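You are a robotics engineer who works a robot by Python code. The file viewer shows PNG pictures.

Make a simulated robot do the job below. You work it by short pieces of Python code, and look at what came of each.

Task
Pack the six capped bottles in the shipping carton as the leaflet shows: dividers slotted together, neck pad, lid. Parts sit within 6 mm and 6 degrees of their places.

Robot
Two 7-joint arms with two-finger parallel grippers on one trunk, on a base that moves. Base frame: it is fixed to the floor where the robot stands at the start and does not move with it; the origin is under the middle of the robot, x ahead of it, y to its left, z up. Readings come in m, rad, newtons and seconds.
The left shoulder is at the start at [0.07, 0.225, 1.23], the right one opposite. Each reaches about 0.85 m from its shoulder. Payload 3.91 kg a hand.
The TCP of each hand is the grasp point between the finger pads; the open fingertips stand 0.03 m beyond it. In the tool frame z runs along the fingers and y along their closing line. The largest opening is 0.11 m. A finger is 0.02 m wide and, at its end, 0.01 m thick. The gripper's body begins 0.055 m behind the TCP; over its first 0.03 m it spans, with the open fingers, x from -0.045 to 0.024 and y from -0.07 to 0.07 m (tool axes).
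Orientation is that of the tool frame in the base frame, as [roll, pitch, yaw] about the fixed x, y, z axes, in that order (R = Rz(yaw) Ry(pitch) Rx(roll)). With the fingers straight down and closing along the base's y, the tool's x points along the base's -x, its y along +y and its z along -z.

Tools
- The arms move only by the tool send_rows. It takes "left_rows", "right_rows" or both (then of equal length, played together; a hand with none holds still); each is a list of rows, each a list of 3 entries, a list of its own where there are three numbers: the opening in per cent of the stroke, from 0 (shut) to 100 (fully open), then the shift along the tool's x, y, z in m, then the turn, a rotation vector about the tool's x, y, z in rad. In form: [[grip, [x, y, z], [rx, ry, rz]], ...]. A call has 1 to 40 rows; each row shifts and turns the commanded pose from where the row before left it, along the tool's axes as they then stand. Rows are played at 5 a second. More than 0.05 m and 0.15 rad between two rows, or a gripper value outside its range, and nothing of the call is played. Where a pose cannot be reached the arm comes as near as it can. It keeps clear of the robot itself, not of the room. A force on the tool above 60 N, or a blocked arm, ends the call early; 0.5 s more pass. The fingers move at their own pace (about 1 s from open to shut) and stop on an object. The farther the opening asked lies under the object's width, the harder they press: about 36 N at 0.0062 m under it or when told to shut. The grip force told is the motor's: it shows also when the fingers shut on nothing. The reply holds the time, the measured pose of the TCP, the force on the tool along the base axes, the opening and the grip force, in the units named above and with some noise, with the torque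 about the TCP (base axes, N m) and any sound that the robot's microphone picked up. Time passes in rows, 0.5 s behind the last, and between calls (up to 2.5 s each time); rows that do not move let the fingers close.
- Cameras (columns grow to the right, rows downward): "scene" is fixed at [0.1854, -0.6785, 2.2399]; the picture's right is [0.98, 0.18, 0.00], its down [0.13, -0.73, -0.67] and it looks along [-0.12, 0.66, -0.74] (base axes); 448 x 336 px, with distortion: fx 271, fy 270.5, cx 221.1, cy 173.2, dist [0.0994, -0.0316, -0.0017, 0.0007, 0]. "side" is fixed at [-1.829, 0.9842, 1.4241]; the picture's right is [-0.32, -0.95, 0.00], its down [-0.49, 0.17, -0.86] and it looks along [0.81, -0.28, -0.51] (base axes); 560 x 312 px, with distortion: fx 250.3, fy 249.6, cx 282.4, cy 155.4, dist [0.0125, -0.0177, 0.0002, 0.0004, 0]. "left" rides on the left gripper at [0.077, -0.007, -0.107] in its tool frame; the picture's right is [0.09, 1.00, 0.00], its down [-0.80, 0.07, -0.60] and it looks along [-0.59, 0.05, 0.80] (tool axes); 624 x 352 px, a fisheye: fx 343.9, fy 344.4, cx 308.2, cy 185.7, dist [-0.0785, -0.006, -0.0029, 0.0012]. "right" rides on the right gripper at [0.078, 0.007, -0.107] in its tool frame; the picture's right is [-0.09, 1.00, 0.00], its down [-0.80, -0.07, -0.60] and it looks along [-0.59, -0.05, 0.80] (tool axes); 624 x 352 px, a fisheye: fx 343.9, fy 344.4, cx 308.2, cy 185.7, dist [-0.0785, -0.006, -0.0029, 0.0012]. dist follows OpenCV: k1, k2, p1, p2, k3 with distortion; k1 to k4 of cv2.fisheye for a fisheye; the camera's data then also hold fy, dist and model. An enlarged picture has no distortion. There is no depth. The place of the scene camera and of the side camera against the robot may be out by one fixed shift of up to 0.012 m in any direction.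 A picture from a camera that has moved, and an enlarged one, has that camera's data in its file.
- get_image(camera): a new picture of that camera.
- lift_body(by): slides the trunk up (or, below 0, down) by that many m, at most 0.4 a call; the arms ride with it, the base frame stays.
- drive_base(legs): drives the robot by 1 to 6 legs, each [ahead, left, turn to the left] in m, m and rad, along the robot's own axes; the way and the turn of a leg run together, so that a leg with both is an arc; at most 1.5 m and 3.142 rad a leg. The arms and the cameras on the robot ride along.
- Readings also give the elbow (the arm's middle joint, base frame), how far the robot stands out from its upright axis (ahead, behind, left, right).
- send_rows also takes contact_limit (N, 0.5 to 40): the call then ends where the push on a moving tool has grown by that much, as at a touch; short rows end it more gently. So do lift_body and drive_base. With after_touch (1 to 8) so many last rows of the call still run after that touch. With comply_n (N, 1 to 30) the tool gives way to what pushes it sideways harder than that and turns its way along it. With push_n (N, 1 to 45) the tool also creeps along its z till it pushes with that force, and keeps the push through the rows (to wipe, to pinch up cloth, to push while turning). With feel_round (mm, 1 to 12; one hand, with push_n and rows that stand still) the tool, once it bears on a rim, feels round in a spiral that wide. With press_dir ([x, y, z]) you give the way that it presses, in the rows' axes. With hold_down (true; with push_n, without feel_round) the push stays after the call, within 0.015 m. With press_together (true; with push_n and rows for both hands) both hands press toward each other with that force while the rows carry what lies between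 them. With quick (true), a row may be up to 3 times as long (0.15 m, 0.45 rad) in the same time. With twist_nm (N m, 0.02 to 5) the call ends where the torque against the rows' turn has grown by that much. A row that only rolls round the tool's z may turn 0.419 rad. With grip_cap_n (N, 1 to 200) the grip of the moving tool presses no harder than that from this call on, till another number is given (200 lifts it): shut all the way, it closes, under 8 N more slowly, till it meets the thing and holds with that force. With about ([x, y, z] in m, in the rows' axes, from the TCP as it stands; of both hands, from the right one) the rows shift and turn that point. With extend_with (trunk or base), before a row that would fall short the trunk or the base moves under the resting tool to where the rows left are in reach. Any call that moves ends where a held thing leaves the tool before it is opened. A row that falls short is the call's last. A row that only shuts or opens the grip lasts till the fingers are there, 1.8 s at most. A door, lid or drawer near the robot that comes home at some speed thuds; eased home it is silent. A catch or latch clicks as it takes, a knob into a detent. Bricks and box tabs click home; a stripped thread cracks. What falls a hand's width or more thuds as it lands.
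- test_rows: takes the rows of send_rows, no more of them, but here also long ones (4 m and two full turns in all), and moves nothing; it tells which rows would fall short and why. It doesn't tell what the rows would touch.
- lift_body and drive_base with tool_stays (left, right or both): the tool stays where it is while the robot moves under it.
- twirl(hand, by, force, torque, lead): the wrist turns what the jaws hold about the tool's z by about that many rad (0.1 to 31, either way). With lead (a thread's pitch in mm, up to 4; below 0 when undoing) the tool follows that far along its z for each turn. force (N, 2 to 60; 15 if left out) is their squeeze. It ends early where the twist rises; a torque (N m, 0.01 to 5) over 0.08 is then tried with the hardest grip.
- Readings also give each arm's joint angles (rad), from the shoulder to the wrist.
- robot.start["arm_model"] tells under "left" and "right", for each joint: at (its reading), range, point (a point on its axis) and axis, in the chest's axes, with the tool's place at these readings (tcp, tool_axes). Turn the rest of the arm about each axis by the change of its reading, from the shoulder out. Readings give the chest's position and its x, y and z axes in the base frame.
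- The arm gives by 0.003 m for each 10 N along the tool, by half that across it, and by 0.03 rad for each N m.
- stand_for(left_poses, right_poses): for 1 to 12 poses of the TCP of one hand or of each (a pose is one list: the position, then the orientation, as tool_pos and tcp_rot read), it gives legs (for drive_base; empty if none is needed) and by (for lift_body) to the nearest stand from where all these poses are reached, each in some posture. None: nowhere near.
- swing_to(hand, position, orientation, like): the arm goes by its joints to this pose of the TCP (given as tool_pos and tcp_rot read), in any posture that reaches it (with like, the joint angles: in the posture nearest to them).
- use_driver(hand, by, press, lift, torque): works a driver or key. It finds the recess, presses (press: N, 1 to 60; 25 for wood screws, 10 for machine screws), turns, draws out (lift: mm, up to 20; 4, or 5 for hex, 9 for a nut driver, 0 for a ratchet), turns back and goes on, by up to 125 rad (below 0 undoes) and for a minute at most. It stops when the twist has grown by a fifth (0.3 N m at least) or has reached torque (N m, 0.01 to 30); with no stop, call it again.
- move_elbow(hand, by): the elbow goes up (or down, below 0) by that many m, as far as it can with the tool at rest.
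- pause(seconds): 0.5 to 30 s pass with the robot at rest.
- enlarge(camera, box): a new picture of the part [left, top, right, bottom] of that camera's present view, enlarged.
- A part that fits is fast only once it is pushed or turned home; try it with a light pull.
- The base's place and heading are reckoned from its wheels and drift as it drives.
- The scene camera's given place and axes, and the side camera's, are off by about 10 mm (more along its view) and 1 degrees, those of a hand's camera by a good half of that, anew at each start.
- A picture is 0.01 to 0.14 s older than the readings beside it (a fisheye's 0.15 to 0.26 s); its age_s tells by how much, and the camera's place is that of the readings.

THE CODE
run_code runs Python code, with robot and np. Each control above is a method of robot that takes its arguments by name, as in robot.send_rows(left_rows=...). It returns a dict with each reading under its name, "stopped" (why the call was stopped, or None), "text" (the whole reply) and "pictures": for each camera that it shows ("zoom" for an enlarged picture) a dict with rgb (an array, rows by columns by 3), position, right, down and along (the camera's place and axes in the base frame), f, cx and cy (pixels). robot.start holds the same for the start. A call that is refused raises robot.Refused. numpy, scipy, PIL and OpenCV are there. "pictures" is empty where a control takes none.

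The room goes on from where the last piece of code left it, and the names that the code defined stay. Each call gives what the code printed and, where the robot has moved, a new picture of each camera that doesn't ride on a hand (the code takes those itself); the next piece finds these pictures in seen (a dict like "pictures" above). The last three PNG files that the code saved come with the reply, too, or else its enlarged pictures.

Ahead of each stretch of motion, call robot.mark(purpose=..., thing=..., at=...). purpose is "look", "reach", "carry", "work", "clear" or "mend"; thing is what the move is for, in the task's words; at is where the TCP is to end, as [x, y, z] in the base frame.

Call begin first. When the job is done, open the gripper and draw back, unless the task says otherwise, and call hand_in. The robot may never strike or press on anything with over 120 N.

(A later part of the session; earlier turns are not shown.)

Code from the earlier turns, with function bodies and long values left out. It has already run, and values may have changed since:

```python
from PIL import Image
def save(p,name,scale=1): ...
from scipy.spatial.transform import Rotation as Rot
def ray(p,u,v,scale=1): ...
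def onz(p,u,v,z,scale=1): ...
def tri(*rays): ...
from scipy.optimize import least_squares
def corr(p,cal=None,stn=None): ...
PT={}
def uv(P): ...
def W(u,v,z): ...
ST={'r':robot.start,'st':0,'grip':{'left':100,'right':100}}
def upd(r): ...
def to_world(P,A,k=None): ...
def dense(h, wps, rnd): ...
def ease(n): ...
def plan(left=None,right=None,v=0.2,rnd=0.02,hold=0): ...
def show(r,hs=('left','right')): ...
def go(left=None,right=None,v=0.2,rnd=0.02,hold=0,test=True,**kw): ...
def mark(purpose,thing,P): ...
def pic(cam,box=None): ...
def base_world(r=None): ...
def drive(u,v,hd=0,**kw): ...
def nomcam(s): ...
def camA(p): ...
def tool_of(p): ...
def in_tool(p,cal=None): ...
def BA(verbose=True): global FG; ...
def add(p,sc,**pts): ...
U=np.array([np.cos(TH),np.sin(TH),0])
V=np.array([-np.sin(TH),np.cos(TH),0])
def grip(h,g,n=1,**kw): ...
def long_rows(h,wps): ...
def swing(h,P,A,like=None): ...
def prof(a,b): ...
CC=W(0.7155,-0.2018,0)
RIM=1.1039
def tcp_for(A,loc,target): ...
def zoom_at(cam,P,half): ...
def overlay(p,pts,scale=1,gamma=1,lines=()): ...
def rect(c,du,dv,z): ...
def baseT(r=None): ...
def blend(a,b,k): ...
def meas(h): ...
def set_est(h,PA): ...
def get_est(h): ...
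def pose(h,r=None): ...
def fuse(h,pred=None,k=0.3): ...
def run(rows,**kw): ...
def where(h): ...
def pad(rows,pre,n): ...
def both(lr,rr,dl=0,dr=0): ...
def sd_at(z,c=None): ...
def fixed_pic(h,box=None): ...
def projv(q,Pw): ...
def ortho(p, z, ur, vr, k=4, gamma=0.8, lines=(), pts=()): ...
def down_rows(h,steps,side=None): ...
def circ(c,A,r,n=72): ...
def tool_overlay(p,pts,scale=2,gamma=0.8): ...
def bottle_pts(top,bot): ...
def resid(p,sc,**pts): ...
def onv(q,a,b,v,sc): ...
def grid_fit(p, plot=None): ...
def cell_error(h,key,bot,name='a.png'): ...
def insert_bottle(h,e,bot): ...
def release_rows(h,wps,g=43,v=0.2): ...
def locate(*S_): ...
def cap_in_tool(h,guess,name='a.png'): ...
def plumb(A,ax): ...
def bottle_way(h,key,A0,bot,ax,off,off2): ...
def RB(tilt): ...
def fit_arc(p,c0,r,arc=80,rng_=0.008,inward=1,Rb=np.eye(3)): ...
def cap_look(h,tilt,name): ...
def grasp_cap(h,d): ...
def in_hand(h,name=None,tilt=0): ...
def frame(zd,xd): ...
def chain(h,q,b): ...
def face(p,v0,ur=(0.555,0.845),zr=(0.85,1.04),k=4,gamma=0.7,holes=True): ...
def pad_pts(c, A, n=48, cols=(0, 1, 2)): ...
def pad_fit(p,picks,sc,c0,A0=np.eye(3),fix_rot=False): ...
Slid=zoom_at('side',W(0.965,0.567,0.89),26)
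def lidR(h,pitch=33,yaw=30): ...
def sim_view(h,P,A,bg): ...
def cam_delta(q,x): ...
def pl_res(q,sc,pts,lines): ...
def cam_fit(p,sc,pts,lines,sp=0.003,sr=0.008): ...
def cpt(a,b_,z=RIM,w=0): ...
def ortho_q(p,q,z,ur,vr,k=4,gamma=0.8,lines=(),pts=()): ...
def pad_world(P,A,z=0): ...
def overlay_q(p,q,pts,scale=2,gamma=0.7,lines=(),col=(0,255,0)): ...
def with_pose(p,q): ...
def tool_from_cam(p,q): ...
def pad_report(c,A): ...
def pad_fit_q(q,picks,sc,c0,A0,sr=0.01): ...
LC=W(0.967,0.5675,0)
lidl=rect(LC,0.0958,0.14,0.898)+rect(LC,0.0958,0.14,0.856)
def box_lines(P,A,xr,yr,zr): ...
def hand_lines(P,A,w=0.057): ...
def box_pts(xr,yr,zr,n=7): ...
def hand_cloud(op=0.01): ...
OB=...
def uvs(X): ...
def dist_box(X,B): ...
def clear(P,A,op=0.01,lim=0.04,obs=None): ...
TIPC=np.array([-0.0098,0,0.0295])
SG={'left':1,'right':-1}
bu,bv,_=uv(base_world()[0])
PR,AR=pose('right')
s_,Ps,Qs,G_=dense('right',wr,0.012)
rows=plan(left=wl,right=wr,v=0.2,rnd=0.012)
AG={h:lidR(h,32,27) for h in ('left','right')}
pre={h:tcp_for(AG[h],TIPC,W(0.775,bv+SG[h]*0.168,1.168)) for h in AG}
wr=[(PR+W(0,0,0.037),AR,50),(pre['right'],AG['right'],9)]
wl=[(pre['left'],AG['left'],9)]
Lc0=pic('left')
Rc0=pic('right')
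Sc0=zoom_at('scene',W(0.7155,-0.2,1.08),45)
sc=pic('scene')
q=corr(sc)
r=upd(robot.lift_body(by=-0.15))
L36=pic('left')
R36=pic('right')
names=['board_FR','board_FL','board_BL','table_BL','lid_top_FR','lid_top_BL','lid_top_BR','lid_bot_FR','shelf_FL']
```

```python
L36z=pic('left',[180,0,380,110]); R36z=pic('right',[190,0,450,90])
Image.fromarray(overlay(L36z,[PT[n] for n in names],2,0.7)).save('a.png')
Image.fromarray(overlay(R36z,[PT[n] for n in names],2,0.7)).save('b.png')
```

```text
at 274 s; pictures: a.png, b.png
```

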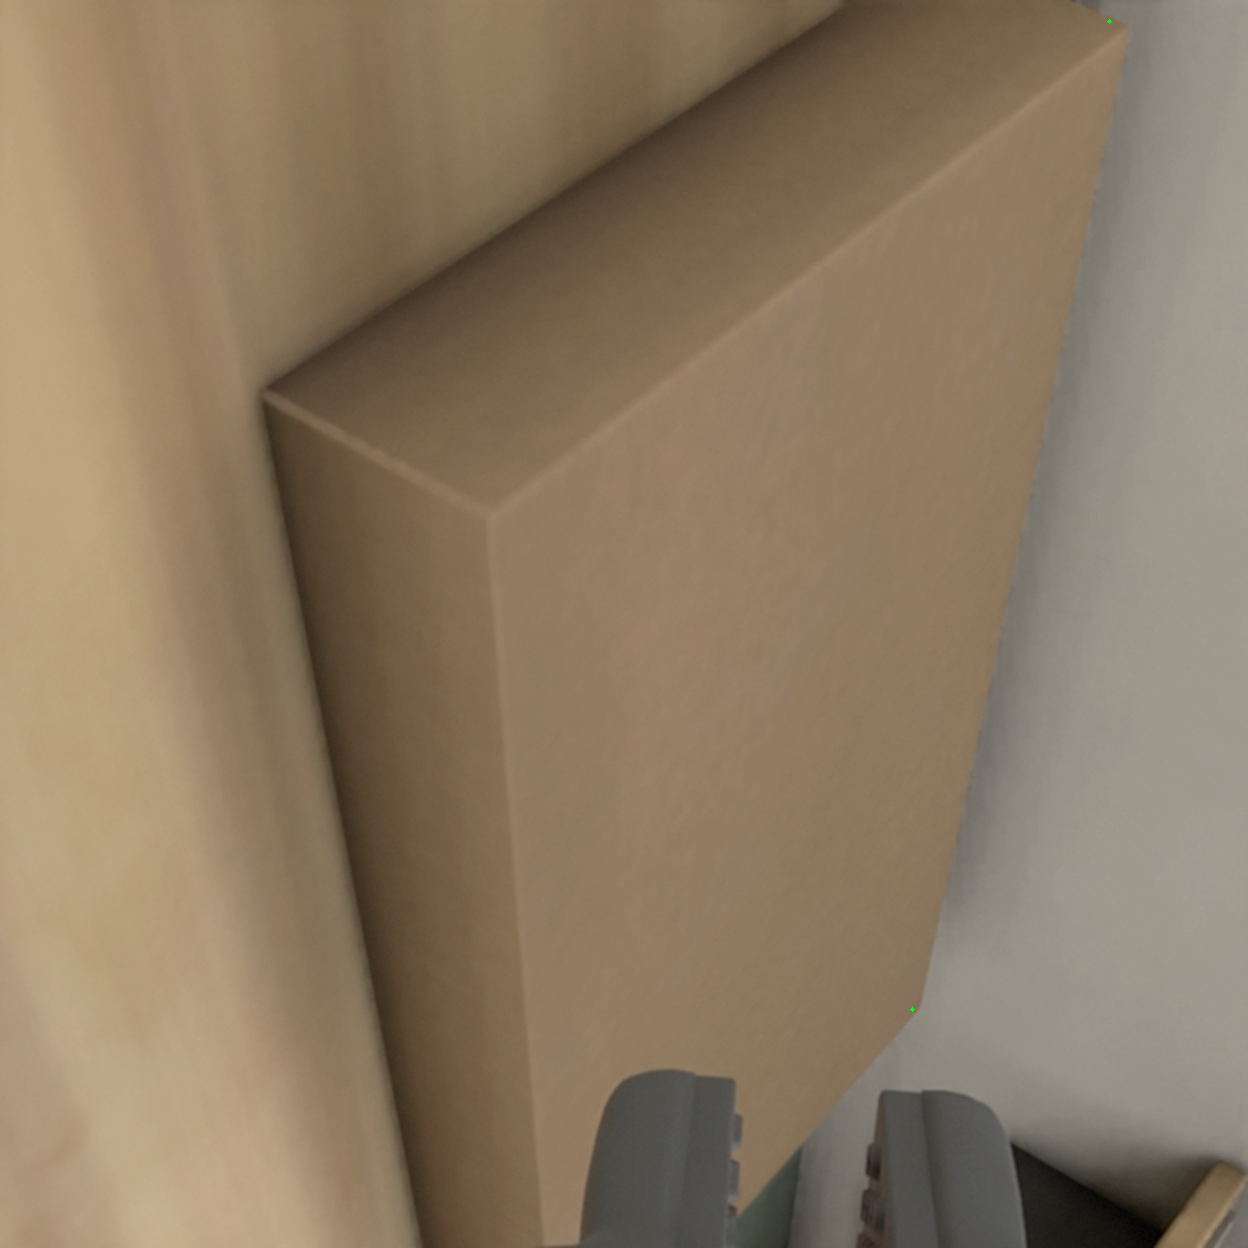

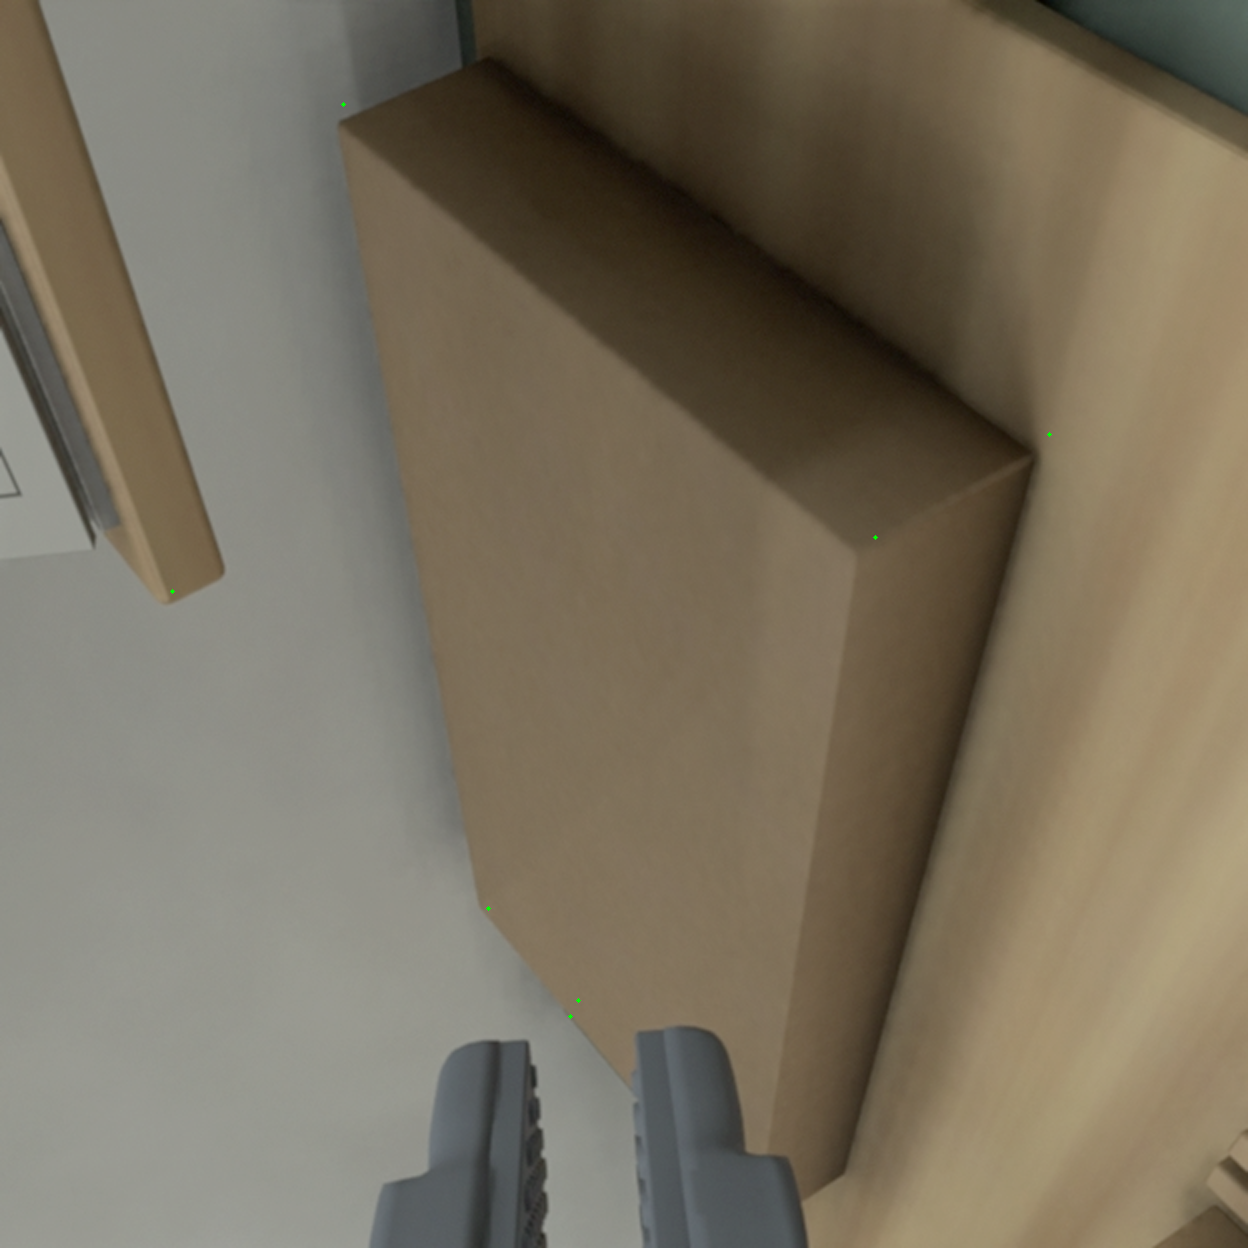

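```python
pkl=[((-1,1,0),(262,394)),((-1,1,1),(492,515)),((1,1,1),(1129,27)),((1,-1,1),(919,1008))]
pkr=[((-1,-1,1),(857,551)),((-1,-1,0),(1035,456)),((1,-1,1),(338,123)),((1,-1,0),(491,58)),((1,1,1),(481,906)),((-1,1,0),(846,1173))]
def lid_X(x,s):
    Rm=Rot.from_rotvec([0,0,x[3]]).as_matrix(); return W(x[0],x[1],x[2])+Rm@W(s[0]*x[4],s[1]*x[5],s[2]*x[6])
def f(x):
    out=[]
    for p,pk,dx in ((L36z,pkl,x[7:13]),(R36z,pkr,x[13:19])):
        out+=list(pl_res(cam_delta(corr(p),dx),2,[(lid_X(x,s),a) for s,a in pk],[])/0.3)+list(dx[:3]/0.0012)+list(dx[3:]/0.004)
    return np.array(out+[(x[2]-0.856)/0.001])
s=least_squares(f,np.r_[0.967,0.5675,0.856,0,0.0955,0.1395,0.042,np.zeros(12)],x_scale=0.001); x=s.x
print('lid',x[:7].round(4),'cams',(x[7:]*1000).round(1)); print((s.fun*0.3).round(1))
qr=cam_delta(corr(R36z),x[13:19])
for nm,a in (('top',(166,605)),('bottom',(226,572))):
    o,d_=ray(qr,*a,2); print(nm,[uv(o+d_*(uu-o@U)/(d_@U)).round(4).tolist() for uu in (0.893,0.897,0.901)])
qs=corr(Slid); print(tri(ray(qr,166,605,2),ray(qs,903,139,2.3)),uv(tri(ray(qr,166,605,2),ray(qs,903,139,2.3))[0]),uv(tri(ray(qr,226,572,2),ray(qs,905,160,2.3))[0]))
```

```text
lid [ 0.9709  0.5689  0.857  -0.0094  0.0955  0.1393  0.0428] cams [-0.3  0.4 -1.2  0.3 -1.6  1.9  0.3 -0.4 -0.3  0.3 -1.7 -2.8]
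[ 0.1  0.3 -0.  -0.1 -0.2 -0.1 -0.  -0.1 -0.   0.1  0.1  0.1 -0.1  0.1 -0.3  0.  -0.1  0.1 -0.1  0.2  0.2  0.1 -0.2 -0.2 -0.1  0.  -0.2  0.1 -0.
  0.1 -0.   0.   0.   0.1  0.   0.   0.1 -0.1 -0.1  0.  -0.1 -0.2  0.3]
top [[0.893, 0.3938, 1.0182], [0.897, 0.3967, 1.0173], [0.901, 0.3996, 1.0165]]
bottom [[0.893, 0.3934, 1.008], [0.897, 0.3963, 1.0069], [0.901, 0.3991, 1.0058]]
(array([0.6462, 0.7306, 1.0184]), [0.0001, 0.0001]) [0.8925 0.3935 1.0184] [0.8932 0.3937 1.0065]
at 274 s; pictures: none, as the robot has not moved
```

```python
LH=np.array([0.0955,0.1393,0.0423])
def lpt(a,b_,c): return LC*[1,1,0]+W(a*LH[0],b_*LH[1],0.8563+c*LH[2])
for nm,s_ in (('lid_top_FR',(-1,-1,1)),('lid_bot_FR',(-1,-1,0)),('lid_top_BR',(1,-1,1)),('lid_bot_BR',(1,-1,0)),('lid_top_BL',(1,1,1)),('lid_top_FL',(-1,1,1)),('lid_bot_FL',(-1,1,0))): PT[nm]=lpt(*s_)
locate((L36z,2,{'lid_bot_FL':(262,394),'lid_top_FL':(492,515),'lid_top_BL':(1129,27),'lid_top_BR':(919,1008)}),(R36z,2,{'lid_top_FR':(857,551),'lid_bot_FR':(1035,456),'lid_top_BR':(338,123),'lid_bot_BR':(491,58),'lid_top_BL':(481,906),'lid_bot_FL':(846,1173)}))
OB['shelf']=((0.893,1.09),(-0.055,0.396),(1.0065,1.02))
def tipat(h,u,gap,z): return tcp_for(AG[h],TIPC,W(u,0.5675+SG[h]*(LH[1]+gap),z))
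wp={h:[(tipat(h,0.87,0.018,0.938),AG[h]),(tipat(h,0.958,0.006,0.882),AG[h])] for h in AG}
for h in AG:
    s_,Ps,Qs,G_=dense(h,wp[h],0.015)
    for i in list(range(0,len(s_),30))+[len(s_)-1]: print(h,i,uv(Ps[i]+AG[h]@TIPC).round(3),clear(Ps[i],Rot.from_quat(Qs[i]).as_matrix(),0.01,0.03))
rows=plan(left=wp['left'],right=wp['right'],v=0.12,rnd=0.015,hold=1); print(len(rows['left_rows']),robot.test_rows(**rows)['text'])
```

```text
left lid_bot_FL [-0.6  1.4 -1.7]
   left lid_top_FL [-1.   1.1 -2.3]
   left lid_top_BL [-0.2  1.4 -2.1]
   left lid_top_BR [ 0.7  1.2 -1.8]
   right lid_top_FR [-0.3 -0.5 -0.9]
   right lid_bot_FR [-0.1 -0.9 -0.8]
   right lid_top_BR [-0.2 -0.6 -1.1]
   right lid_bot_BR [ 0.1 -0.7 -0.4]
   right lid_top_BL [ 0.2 -0.6 -1.1]
   right lid_bot_FL [ 0.4 -0.6 -0.9]
station 11 [-0.0031 -0.0129  0.0186] was [-0.0041 -0.0044  0.0109]
  est left [0.7525 0.7626 1.031 ] zdir [ 0.7666 -0.4312 -0.4758] yaw -88.69
  est right [0.7654 0.3835 1.0288] zdir [ 0.7436  0.4763 -0.4692] yaw -268.72
left 0 [0.771 0.74  1.019] {}
left 30 [0.794 0.737 1.   ] {}
left 60 [0.817 0.733 0.981] {}
left 90 [0.84  0.729 0.962] {}
left 120 [0.864 0.726 0.944] {}
left 150 [0.888 0.722 0.927] {'fing-lid': 21}
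left 180 [0.913 0.719 0.91 ] {'fing-lid': 11}
left 210 [0.939 0.715 0.894] {'body-board': 20, 'body-table': 29, 'fing-board': 20, 'fing-table': 29, 'fing-lid': 8}
left 233 [0.958 0.713 0.882] {'body-board': 8, 'body-table': 17, 'body-lid': 23, 'fing-board': 7, 'fing-table': 16, 'fing-lid': 5}
right 0 [0.784 0.406 1.017] {}
right 30 [0.806 0.407 0.997] {}
right 60 [0.828 0.408 0.976] {}
right 90 [0.85  0.409 0.956] {}
right 120 [0.873 0.411 0.937] {}
right 150 [0.898 0.414 0.92 ] {'body-shelf': 16, 'fing-lid': 16}
right 180 [0.923 0.417 0.904] {'body-shelf': 13, 'fing-board': 29, 'fing-lid': 10}
right 210 [0.949 0.421 0.888] {'body-shelf': 13, 'body-board': 19, 'body-table': 22, 'fing-board': 13, 'fing-table': 22, 'fing-lid': 6}
right 221 [0.958 0.422 0.882] {'body-shelf': 13, 'body-bracket': 26, 'body-board': 13, 'body-table': 17, 'body-lid': 23, 'wrist-shelf': 28, 'fing-board': 7, 'fing-table': 16, 'fing-lid': 5}
13 every row is in reach
at 274 s; pictures: scene, side
```

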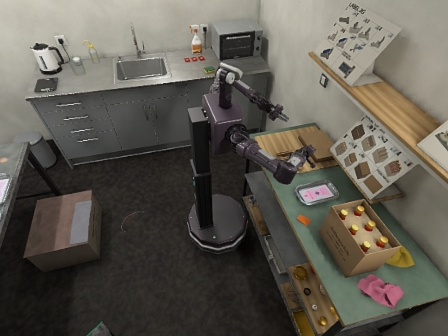

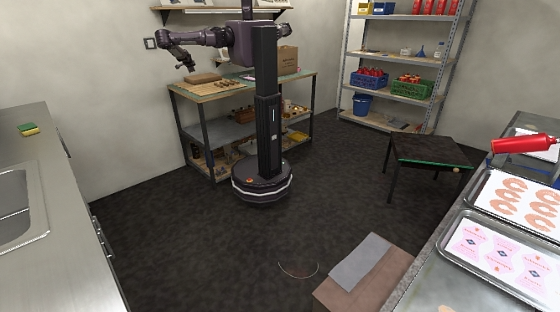

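```python
wp={h:[(tipat(h,0.87,0.018,0.939),AG[h]),(tipat(h,0.958,0.005,0.884 if h=='left' else 0.883),AG[h])] for h in AG}
mark('reach','lid',wp['right'][-1][0])
r=go(left=wp['left'],right=wp['right'],v=0.12,rnd=0.015,hold=1)
lidl=rect(LC,LH[0],LH[1],0.8986)+rect(LC,LH[0],LH[1],0.8563)
L37=pic('left',[130,0,480,260]); R37=pic('right',[150,0,500,260])
Image.fromarray(overlay(L37,[],2,0.7,lidl)).save('a.png'); Image.fromarray(overlay(R37,[],2,0.7,lidl)).save('b.png')
save(zoom_at('scene',W(0.92,0.52,0.92),40),'c.png',2.3)
```

```text
t 277.3 stopped: None
  left [0.9417 0.7365 0.8951] zdir [ 0.756 -0.455 -0.47 ] yaw -90.05 F [ 0.   0.  -0.1] T [ 0.02 -0.01 -0.05] open 0.0102 0.0 q [ 1.27  0.48 -2.06  0.86  0.18  0.13  0.4 ]
  right [0.9412 0.3997 0.8925] zdir [ 0.753  0.459 -0.472] yaw 89.82 F [-1.4 -0.1 -0.8] T [ 0.03 -0.03  0.01] open 0.011 0.1 q [ 1.27  0.52 -2.03  0.94  0.17  0.06  0.39]
  base [-0.06, 0.593, 0.436] chest [-0.0521, 0.5949, 1.2788] ["left joints allow a turn about the tool's z of: [3.84, -5.236]", "right joints allow a turn about the tool's z of: [5.061, -3.84]"]
  off left [ 2.2  0.9 -0.9] [-0.9 -2.5 -0.5]
  est left [0.9401 0.7342 0.8953] zdir [ 0.7559 -0.4542 -0.4715] yaw -89.99
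  off right [ 1.6 -1.2 -1.6] [3.6 2.1 3.8]
  est right [0.94   0.4007 0.8941] zdir [ 0.7548  0.4554 -0.4722] yaw 89.97
at 277 s; pictures: scene, side, a.png, b.png, c.png
```

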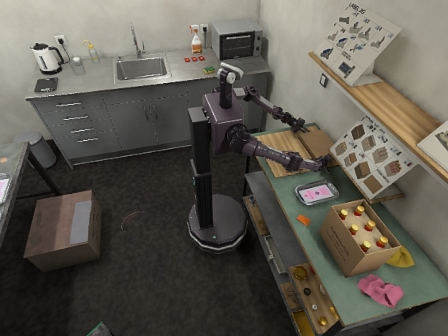

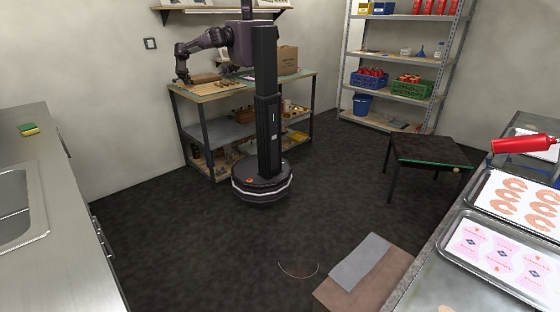

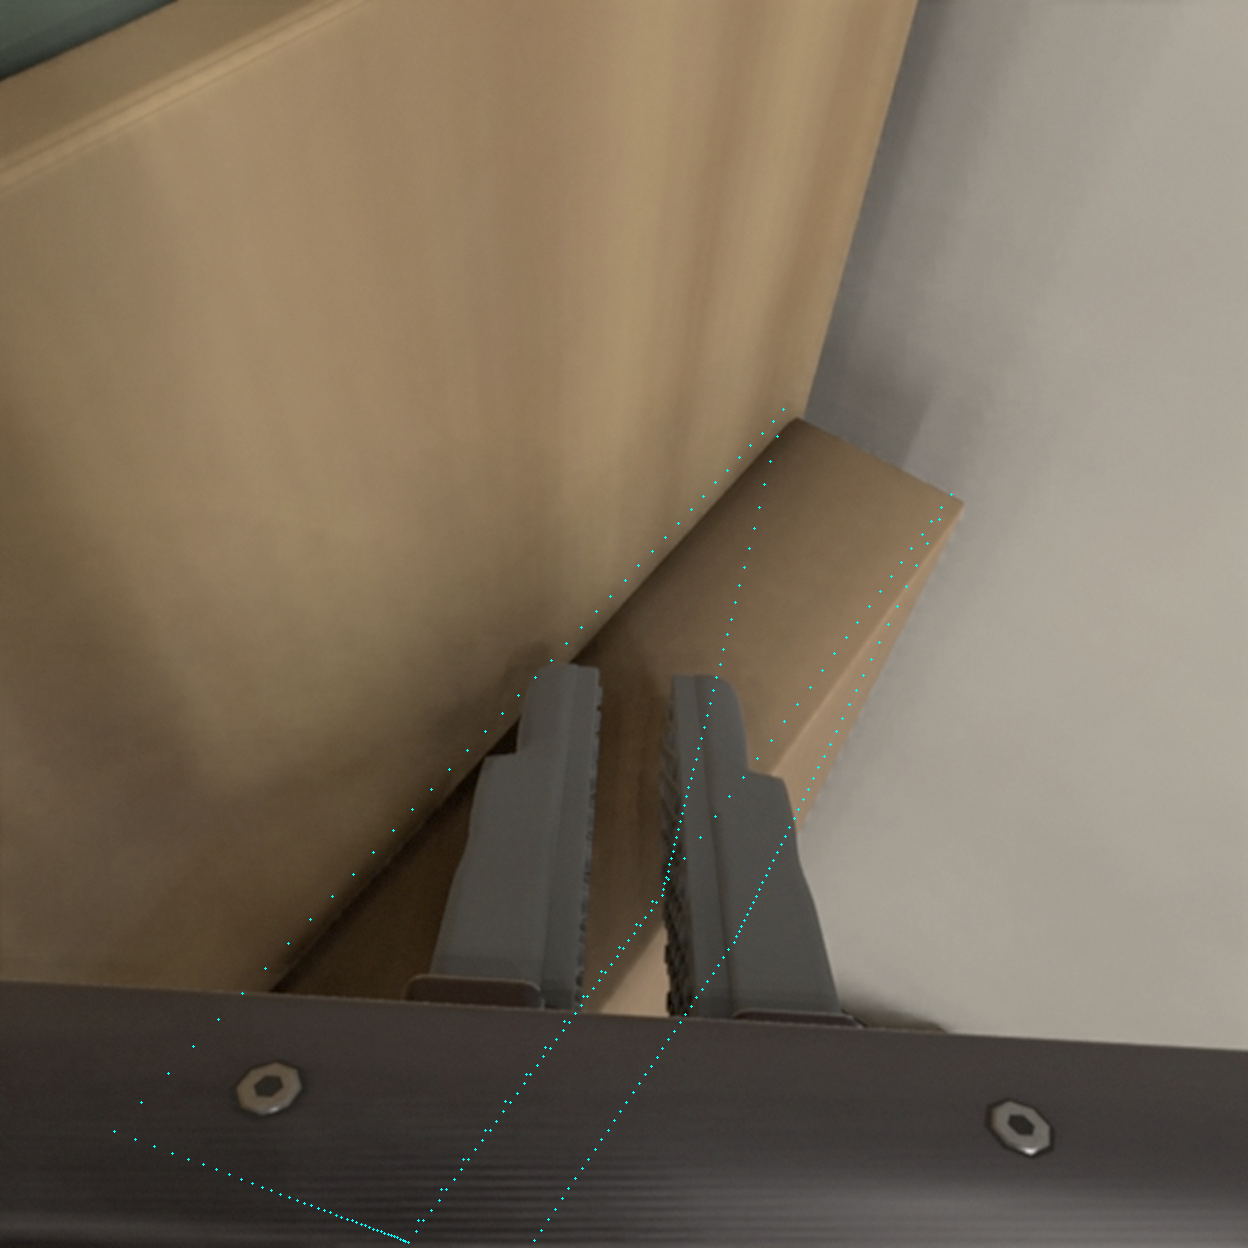

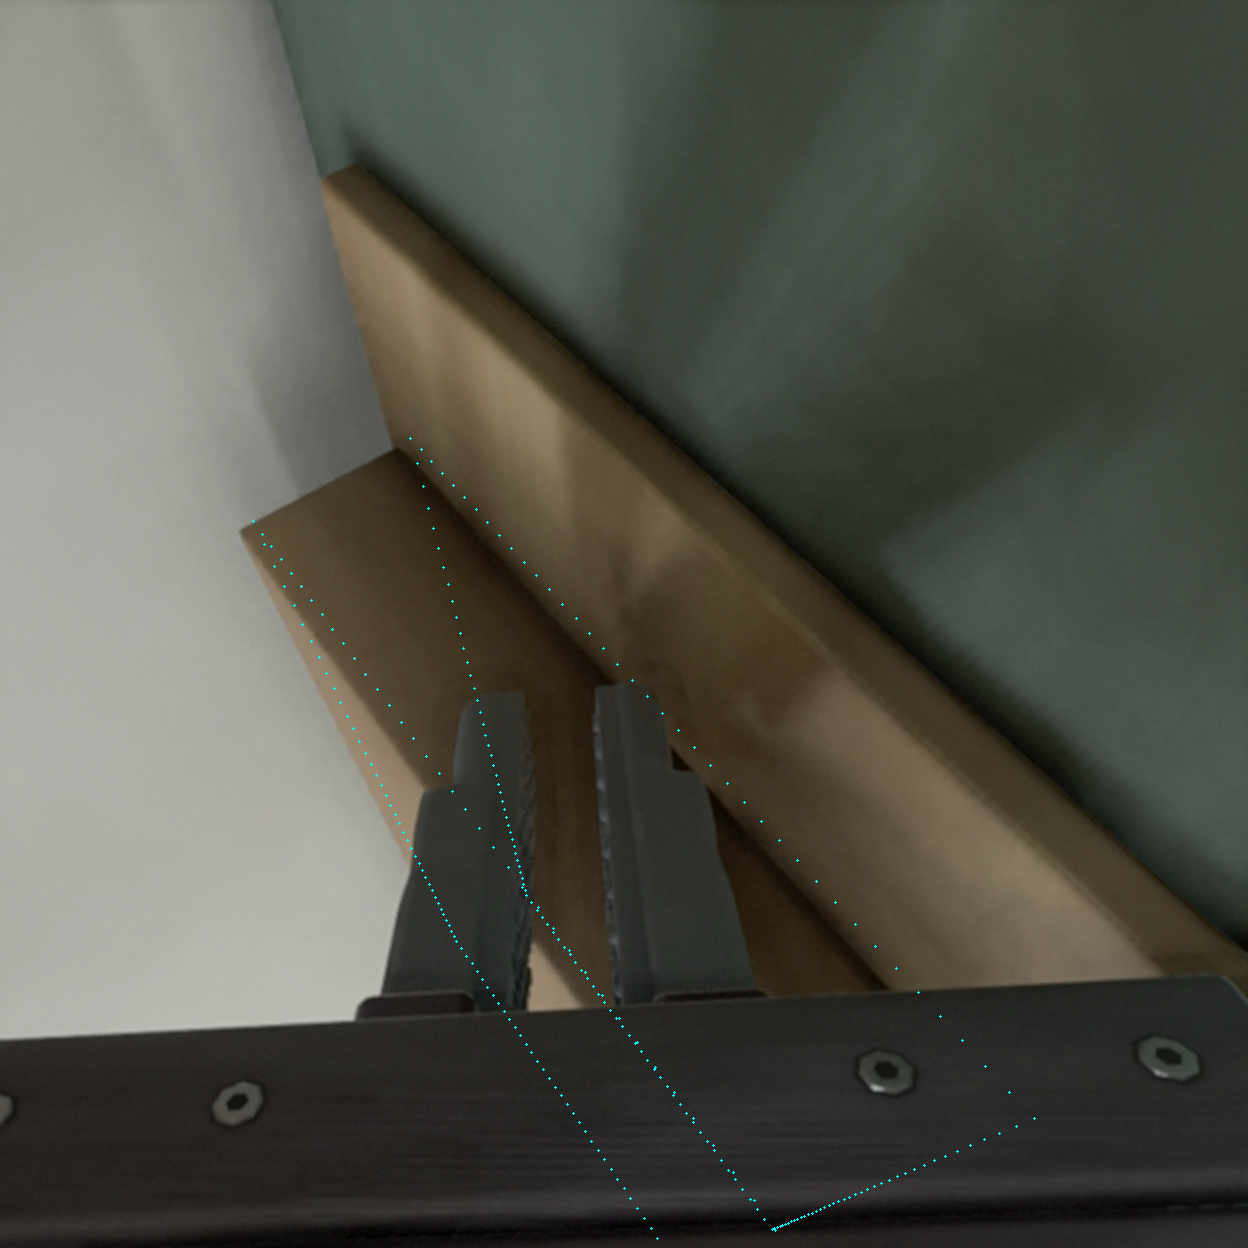

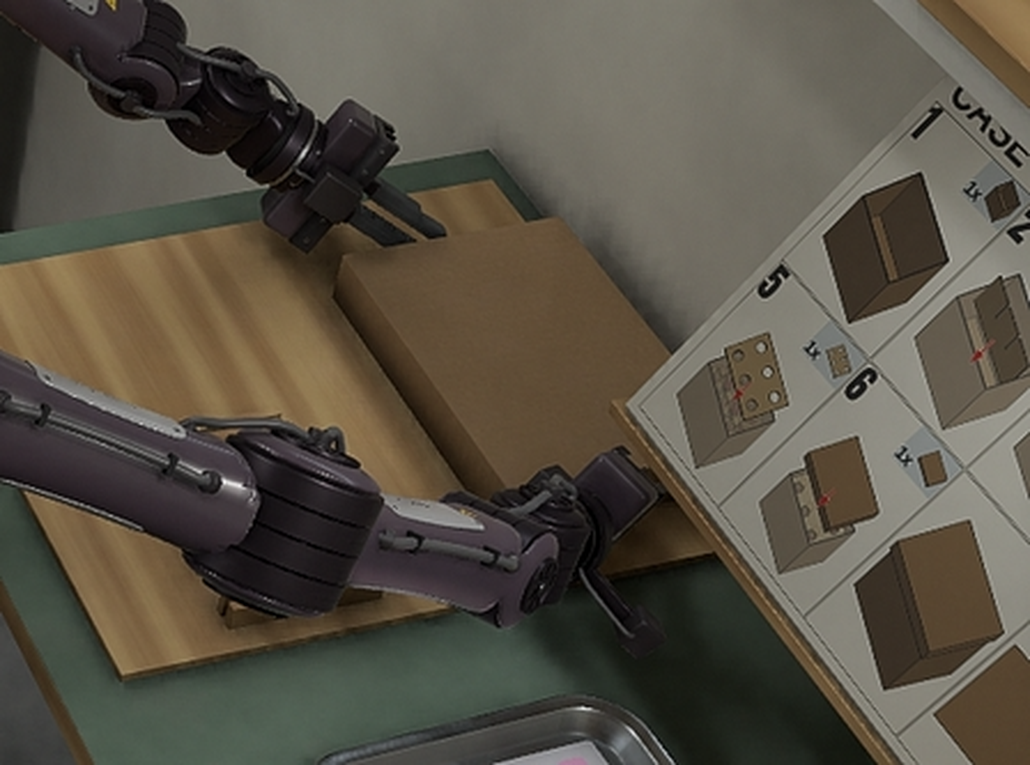

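```python
def lid_cam(h,p,pk,sc=2):
    s=SG[h]; bot_,top_,eb,et,ek=pk
    q=cam_fit(p,sc,[(lpt(1,s,0),bot_),(lpt(1,s,1),top_)],[((lpt(1,s,0),lpt(-1,s,0)),eb),((lpt(1,s,1),lpt(-1,s,1)),et),((lpt(1,1,1),lpt(1,-1,1)),ek)],0.003,0.005)
    P,A=tool_from_cam(p,q); print(h,'tip',uv(P+A@TIPC),'gap',round(s*((P+A@TIPC)@V-0.5675)-LH[1],4),'z',uv(A[:,2]),'y',uv(A[:,1]),clear(P,A,0.01,0.02)); return P,A
GL=lid_cam('left',L37,[(796,417),(965,503),(270,992),(600,1013),(800,825)])
GR=lid_cam('right',R37,[(400,447),(239,531),(890,990),(592,1009),(412,858)])
```

```text
cam shift [ 0.5832 -0.5314 -3.903 ] [-1.7761 -0.0525  1.5703] res [ 0.   0.1 -0.  -0.  -0.  -0.  -0.1  0.2 -0.1]
left tip [0.961  0.7106 0.879 ] gap 0.0038 z [ 0.7574 -0.4542 -0.4691] y [0.5281 0.0037 0.8492] {'body-board': 4, 'body-table': 13, 'body-lid': 19, 'fing-board': 4, 'fing-table': 13, 'fing-lid': 3}
cam shift [-0.089  -1.2373 -4.1174] [ 8.4713  2.3427 -0.1236] res [ 0.2 -0.1  0.1 -0.3  0.1 -0.5 -0.2  0.3 -0.3]
right tip [0.9592 0.4214 0.8788] gap 0.0068 z [ 0.7519  0.4618 -0.4705] y [-0.5337  0.0075 -0.8456] {'body-shelf': 15, 'body-board': 10, 'body-table': 13, 'fing-board': 4, 'fing-table': 13, 'fing-lid': 6}
at 277 s; pictures: none, as the robot has not moved
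```

```python
def lid_about(mid):
    P,A=pose('right'); return [float(x) for x in A.T@(mid-P)]
def mid_now():
    return sum(pose(h)[0]+pose(h)[1]@TIPC for h in AG)/2
rows={}
for h,dv in (('left',0.0),('right',0.003)):
    P,A=pose(h); d_=A.T@W(0,dv,0.0016)
    rows[h+'_rows']=[[9,(d_/2).tolist(),[0,0,0]]]*2+[[9,[0,0,0],[0,0,0]]]*5
mark('reach','lid',tipat('right',0.958,0,0.883))
r=run(rows,push_n=8,press_together=True,about=lid_about(mid_now()))
print(r['text'])
L38=pic('left',[130,0,480,260]); R38=pic('right',[150,0,500,260])
Image.fromarray(overlay(L38,[],2,0.7,lidl)).save('a.png'); Image.fromarray(overlay(R38,[],2,0.7,lidl)).save('b.png')
```

```text
t 278.9 stopped: None
  left [0.941  0.7309 0.8953] zdir [ 0.761 -0.444 -0.474] yaw -89.98 F [ 0.4  8.4 -0.9] T [0.13 0.   0.16] open 0.0102 0.1 q [ 1.28  0.48 -2.06  0.87  0.17  0.1   0.4 ]
  right [0.9425 0.4083 0.8957] zdir [ 0.758  0.446 -0.476] yaw 89.86 F [ 0.2 -7.8  0. ] T [-0.1   0.   -0.15] open 0.011 0.0 q [ 1.27  0.51 -2.02  0.94  0.15  0.03  0.38]
  base [-0.06, 0.593, 0.436] chest [-0.0521, 0.595, 1.2788] ['left_mean force: [-2.7, 6.98, -0.11]', 'right_mean force: [2.84, -6.65, 0.21]', "left joints allow a turn about the tool's z of: [3.84, -5.061]", "right joints allow a turn about the tool's z of: [4.887, -3.84]"]
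  off left [ 1.5 -3.2 -1.3] [6.1 0.1 9.9]
  est left [0.9406 0.7333 0.8965] zdir [ 0.7572 -0.4511 -0.4724] yaw -89.98
  off right [ 2.8  3.2 -0.9] [-5.   2.4 -9.9]
  est right [0.9427 0.407  0.8948] zdir [ 0.7582  0.4455 -0.4762] yaw 89.86
time_s: 278.9
left_tool_pos: [0.5609, 1.0588, 0.8953]
left_tcp_rot: [2.08, 0.237, 1.586]
left_force: [-3.2, 7.8, -0.9]
left_mean force: [-2.7, 6.98, -0.11]
left_torque: [0.12, 0.06, 0.16]
left_opening: 0.0102
left_gripper_force: 0.1
left_joint angles: [1.279, 0.478, -2.058, 0.874, 0.173, 0.105, 0.401]
left_elbow: [0.0932, 1.0448, 1.1893]
right_tool_pos: [0.6918, 0.7639, 0.8957]
right_tcp_rot: [-2.083, 0.241, -0.759]
right_force: [3.4, -7.0, 0.0]
right_mean force: [2.84, -6.65, 0.21]
right_torque: [-0.09, -0.04, -0.15]
right_opening: 0.011
right_gripper_force: 0.0
right_joint angles: [1.271, 0.508, -2.025, 0.939, 0.15, 0.033, 0.384]
right_elbow: [0.39, 0.4068, 1.1888]
left joints allow a turn about the tool's z of: [3.84, -5.061]
right joints allow a turn about the tool's z of: [4.887, -3.84]
trunk travel left (down, up): [-0.772, 0.168]
robot x, y, heading: [-0.06, 0.593, 0.436]
stands out: [0.794, 0.265, 0.422, 0.43]
chest position: [-0.0521, 0.595, 1.2788]
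chest axes: [[0.9066, 0.4219, -0.0054], [-0.4219, 0.9066, 0.0], [0.0049, 0.0023, 1.0]]
at 279 s; pictures: scene, side, a.png, b.png
```

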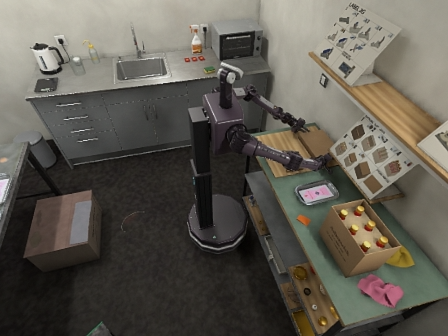

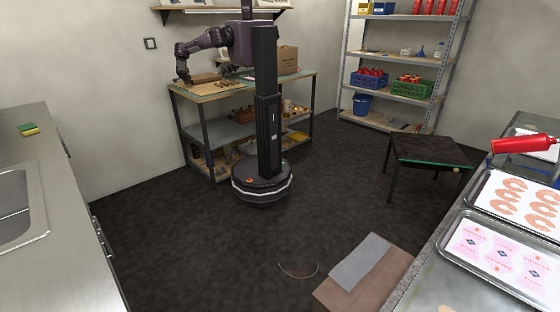

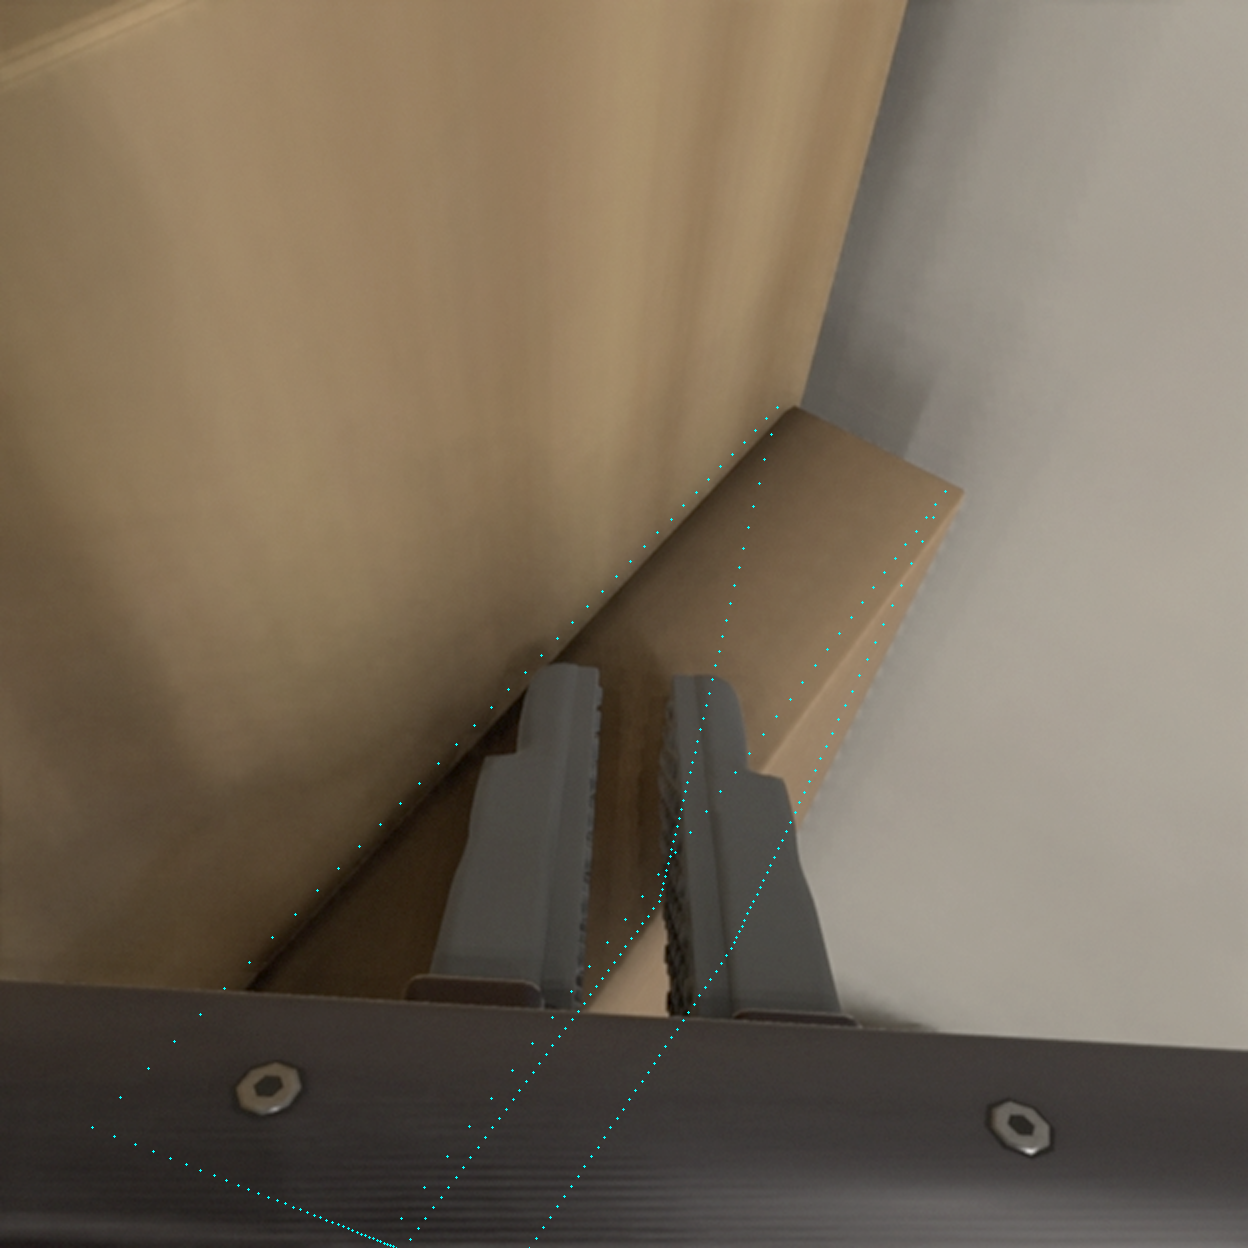

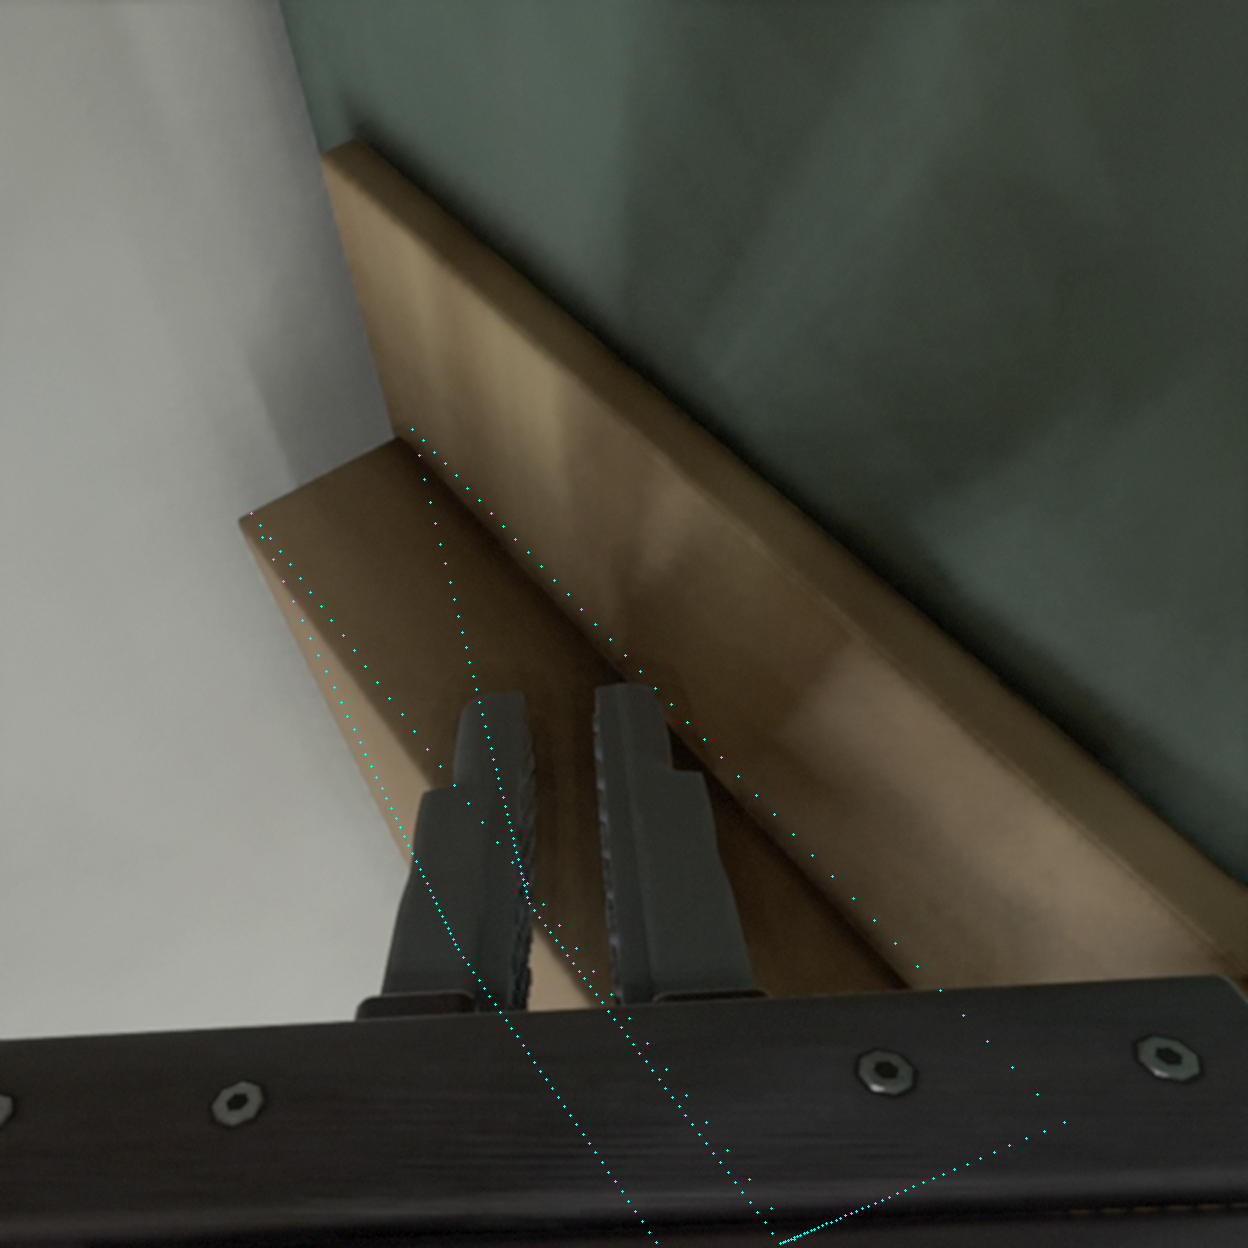

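```python
GL=lid_cam('left',L38,[(794,406),(964,491),(245,991),(590,1013),(798,826)])
GR=lid_cam('right',R38,[(401,436),(237,520),(912,989),(600,1009),(412,858)])
def carry_rows(offs,v=0.12,rnd=0.012,hold=1,g=9):
    # the same world path for both hands, in the commanded tool axes
    P0,A0=pose('right'); d=dense('right',[(P0+o,A0) for o in offs],rnd); L=d[0][-1]; n=1
    while np.diff(np.r_[0,ease(n)]).max()*L>v/5: n+=1
    X=np.array([[np.interp(min(f,1)*L,d[0],d[1][:,j]) for j in range(3)] for f in np.r_[0,ease(n)]]); D=np.diff(X,axis=0)
    return {h+'_rows':[[g,(AC[h].T@x).tolist(),[0,0,0]] for x in D]+[[g,[0,0,0],[0,0,0]]]*hold for h in AG},X-P0
AC=dict(AG)
offs=[W(-0.003,0,0.006),W(-0.11,0,0.072),W(-0.19,0,0.16),W(-0.212,0,0.275)]
rows,X=carry_rows(offs,0.13,0.012)
for x_ in X[:9]: print(uv(x_).round(3),clear(GR[0]+x_,GR[1],0.01,0.03))
print(len(rows['left_rows']),robot.test_rows(**rows)['text'])
```

```text
cam shift [-0.1482 -2.5389 -4.8937] [-3.4788 -3.2959  2.1453] res [-0.   0.1 -0.2  0.  -0.   0.2 -0.3  0.5 -0.1]
left tip [0.9615 0.7068 0.88  ] gap -0.0 z [ 0.7623 -0.444  -0.4709] y [0.5273 0.0042 0.8497] {'body-board': 6, 'body-table': 15, 'body-lid': 18, 'fing-board': 5, 'fing-table': 14, 'fing-lid': 0}
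cam shift [-0.8616 -1.2602 -4.2963] [10.1464  0.5338 -0.1661] res [ 0.2 -0.1  0.1 -0.3  0.1 -0.5 -0.2  0.2 -0.3]
right tip [0.9606 0.4268 0.8792] gap 0.0014 z [ 0.7583  0.4492 -0.4723] y [-0.5329  0.0099 -0.8461] {'body-shelf': 14, 'body-board': 9, 'body-table': 14, 'body-lid': 18, 'fing-board': 4, 'fing-table': 13, 'fing-lid': 0}
[-0.  0. -0.] {'body-shelf': 14, 'body-bracket': 27, 'body-board': 9, 'body-table': 14, 'body-lid': 18, 'wrist-shelf': 29, 'fing-board': 4, 'fing-table': 13, 'fing-lid': 0}
[-0.005 -0.     0.005] {'body-shelf': 13, 'body-board': 13, 'body-table': 19, 'body-lid': 23, 'wrist-shelf': 29, 'fing-board': 10, 'fing-table': 19, 'fing-lid': 0}
[-0.019  0.     0.015] {'body-shelf': 11, 'body-board': 23, 'body-table': 29, 'fing-board': 20, 'fing-table': 29, 'fing-lid': 0}
[-0.04  -0.     0.029] {'body-shelf': 11, 'fing-lid': 0}
[-0.061 -0.     0.042] {'body-shelf': 14, 'fing-lid': 10}
[-0.082 -0.     0.055] {'fing-lid': 22}
[-0.103  0.     0.068] {}
[-0.121 -0.     0.084] {}
[-0.138 -0.     0.103] {}
18 every row is in reach
at 279 s; pictures: scene, side
```

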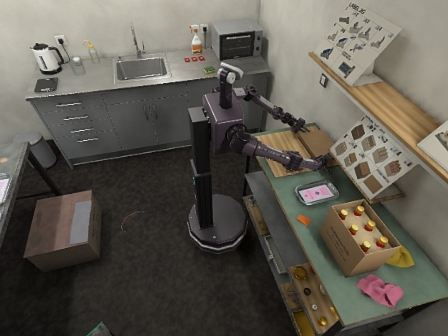

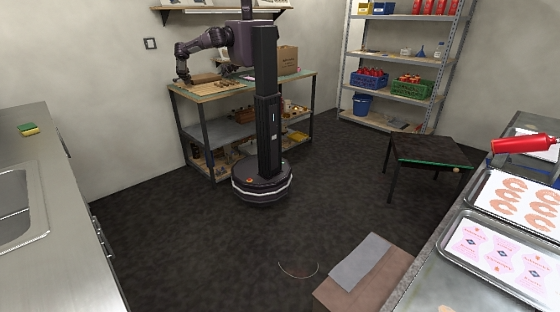

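```python
rows,X=carry_rows(offs,0.11,0.012,hold=2)
mark('carry','lid onto the carton',tcp_for(AG['right'],TIPC,W(0.709,-0.2018-LH[1],1.089)))
r=run(rows,push_n=10,press_together=True,about=lid_about(mid_now()+W(0.006,0,0)))
L39=pic('left',[130,0,480,260]); R39=pic('right',[150,0,500,260])
Image.fromarray(np.hstack([overlay(L39,[],1,0.7),overlay(R39,[],1,0.7)])).save('a.png')
save(zoom_at('scene',mid_now(),45),'b.png',2.3); save(zoom_at('side',mid_now(),28),'c.png',2)
```

```text
t 283.3 stopped: None
  left [0.7287 0.7321 1.1718] zdir [ 0.762 -0.441 -0.475] yaw -89.71 F [ 0.3 10.1  0.4] T [ 0.15 -0.    0.19] open 0.0101 0.2 q [ 1.86  1.32 -1.81  2.22 -0.53 -0.26  0.51]
  right [0.7285 0.4063 1.1706] zdir [ 0.762  0.44  -0.474] yaw 89.53 F [ -0.1 -10.1   1.1] T [-0.13  0.01 -0.22] open 0.0108 0.2 q [ 1.8   1.3  -1.74  2.26 -0.57 -0.35  0.58]
  base [-0.06, 0.593, 0.436] chest [-0.0552, 0.5937, 1.2783] ['left_mean force: [-4.58, 9.59, -0.33]', 'right_mean force: [3.84, -9.4, -0.1]', "left joints allow a turn about the tool's z of: [3.491, -2.443]", "right joints allow a turn about the tool's z of: [2.443, -3.665]"]
  off left [ 1.1 -1.1 -0.3] [ 3.8 -0.3 10.8]
  est left [0.7288 0.7319 1.1713] zdir [ 0.7587 -0.4481 -0.4728] yaw -89.9
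  off right [-2.9 -4.  -0.1] [-0.3 -2.8 -8.2]
  est right [0.7287 0.4059 1.1703] zdir [ 0.7631  0.4391 -0.4742] yaw 89.42
at 283 s; pictures: scene, side, a.png, b.png, c.png
```

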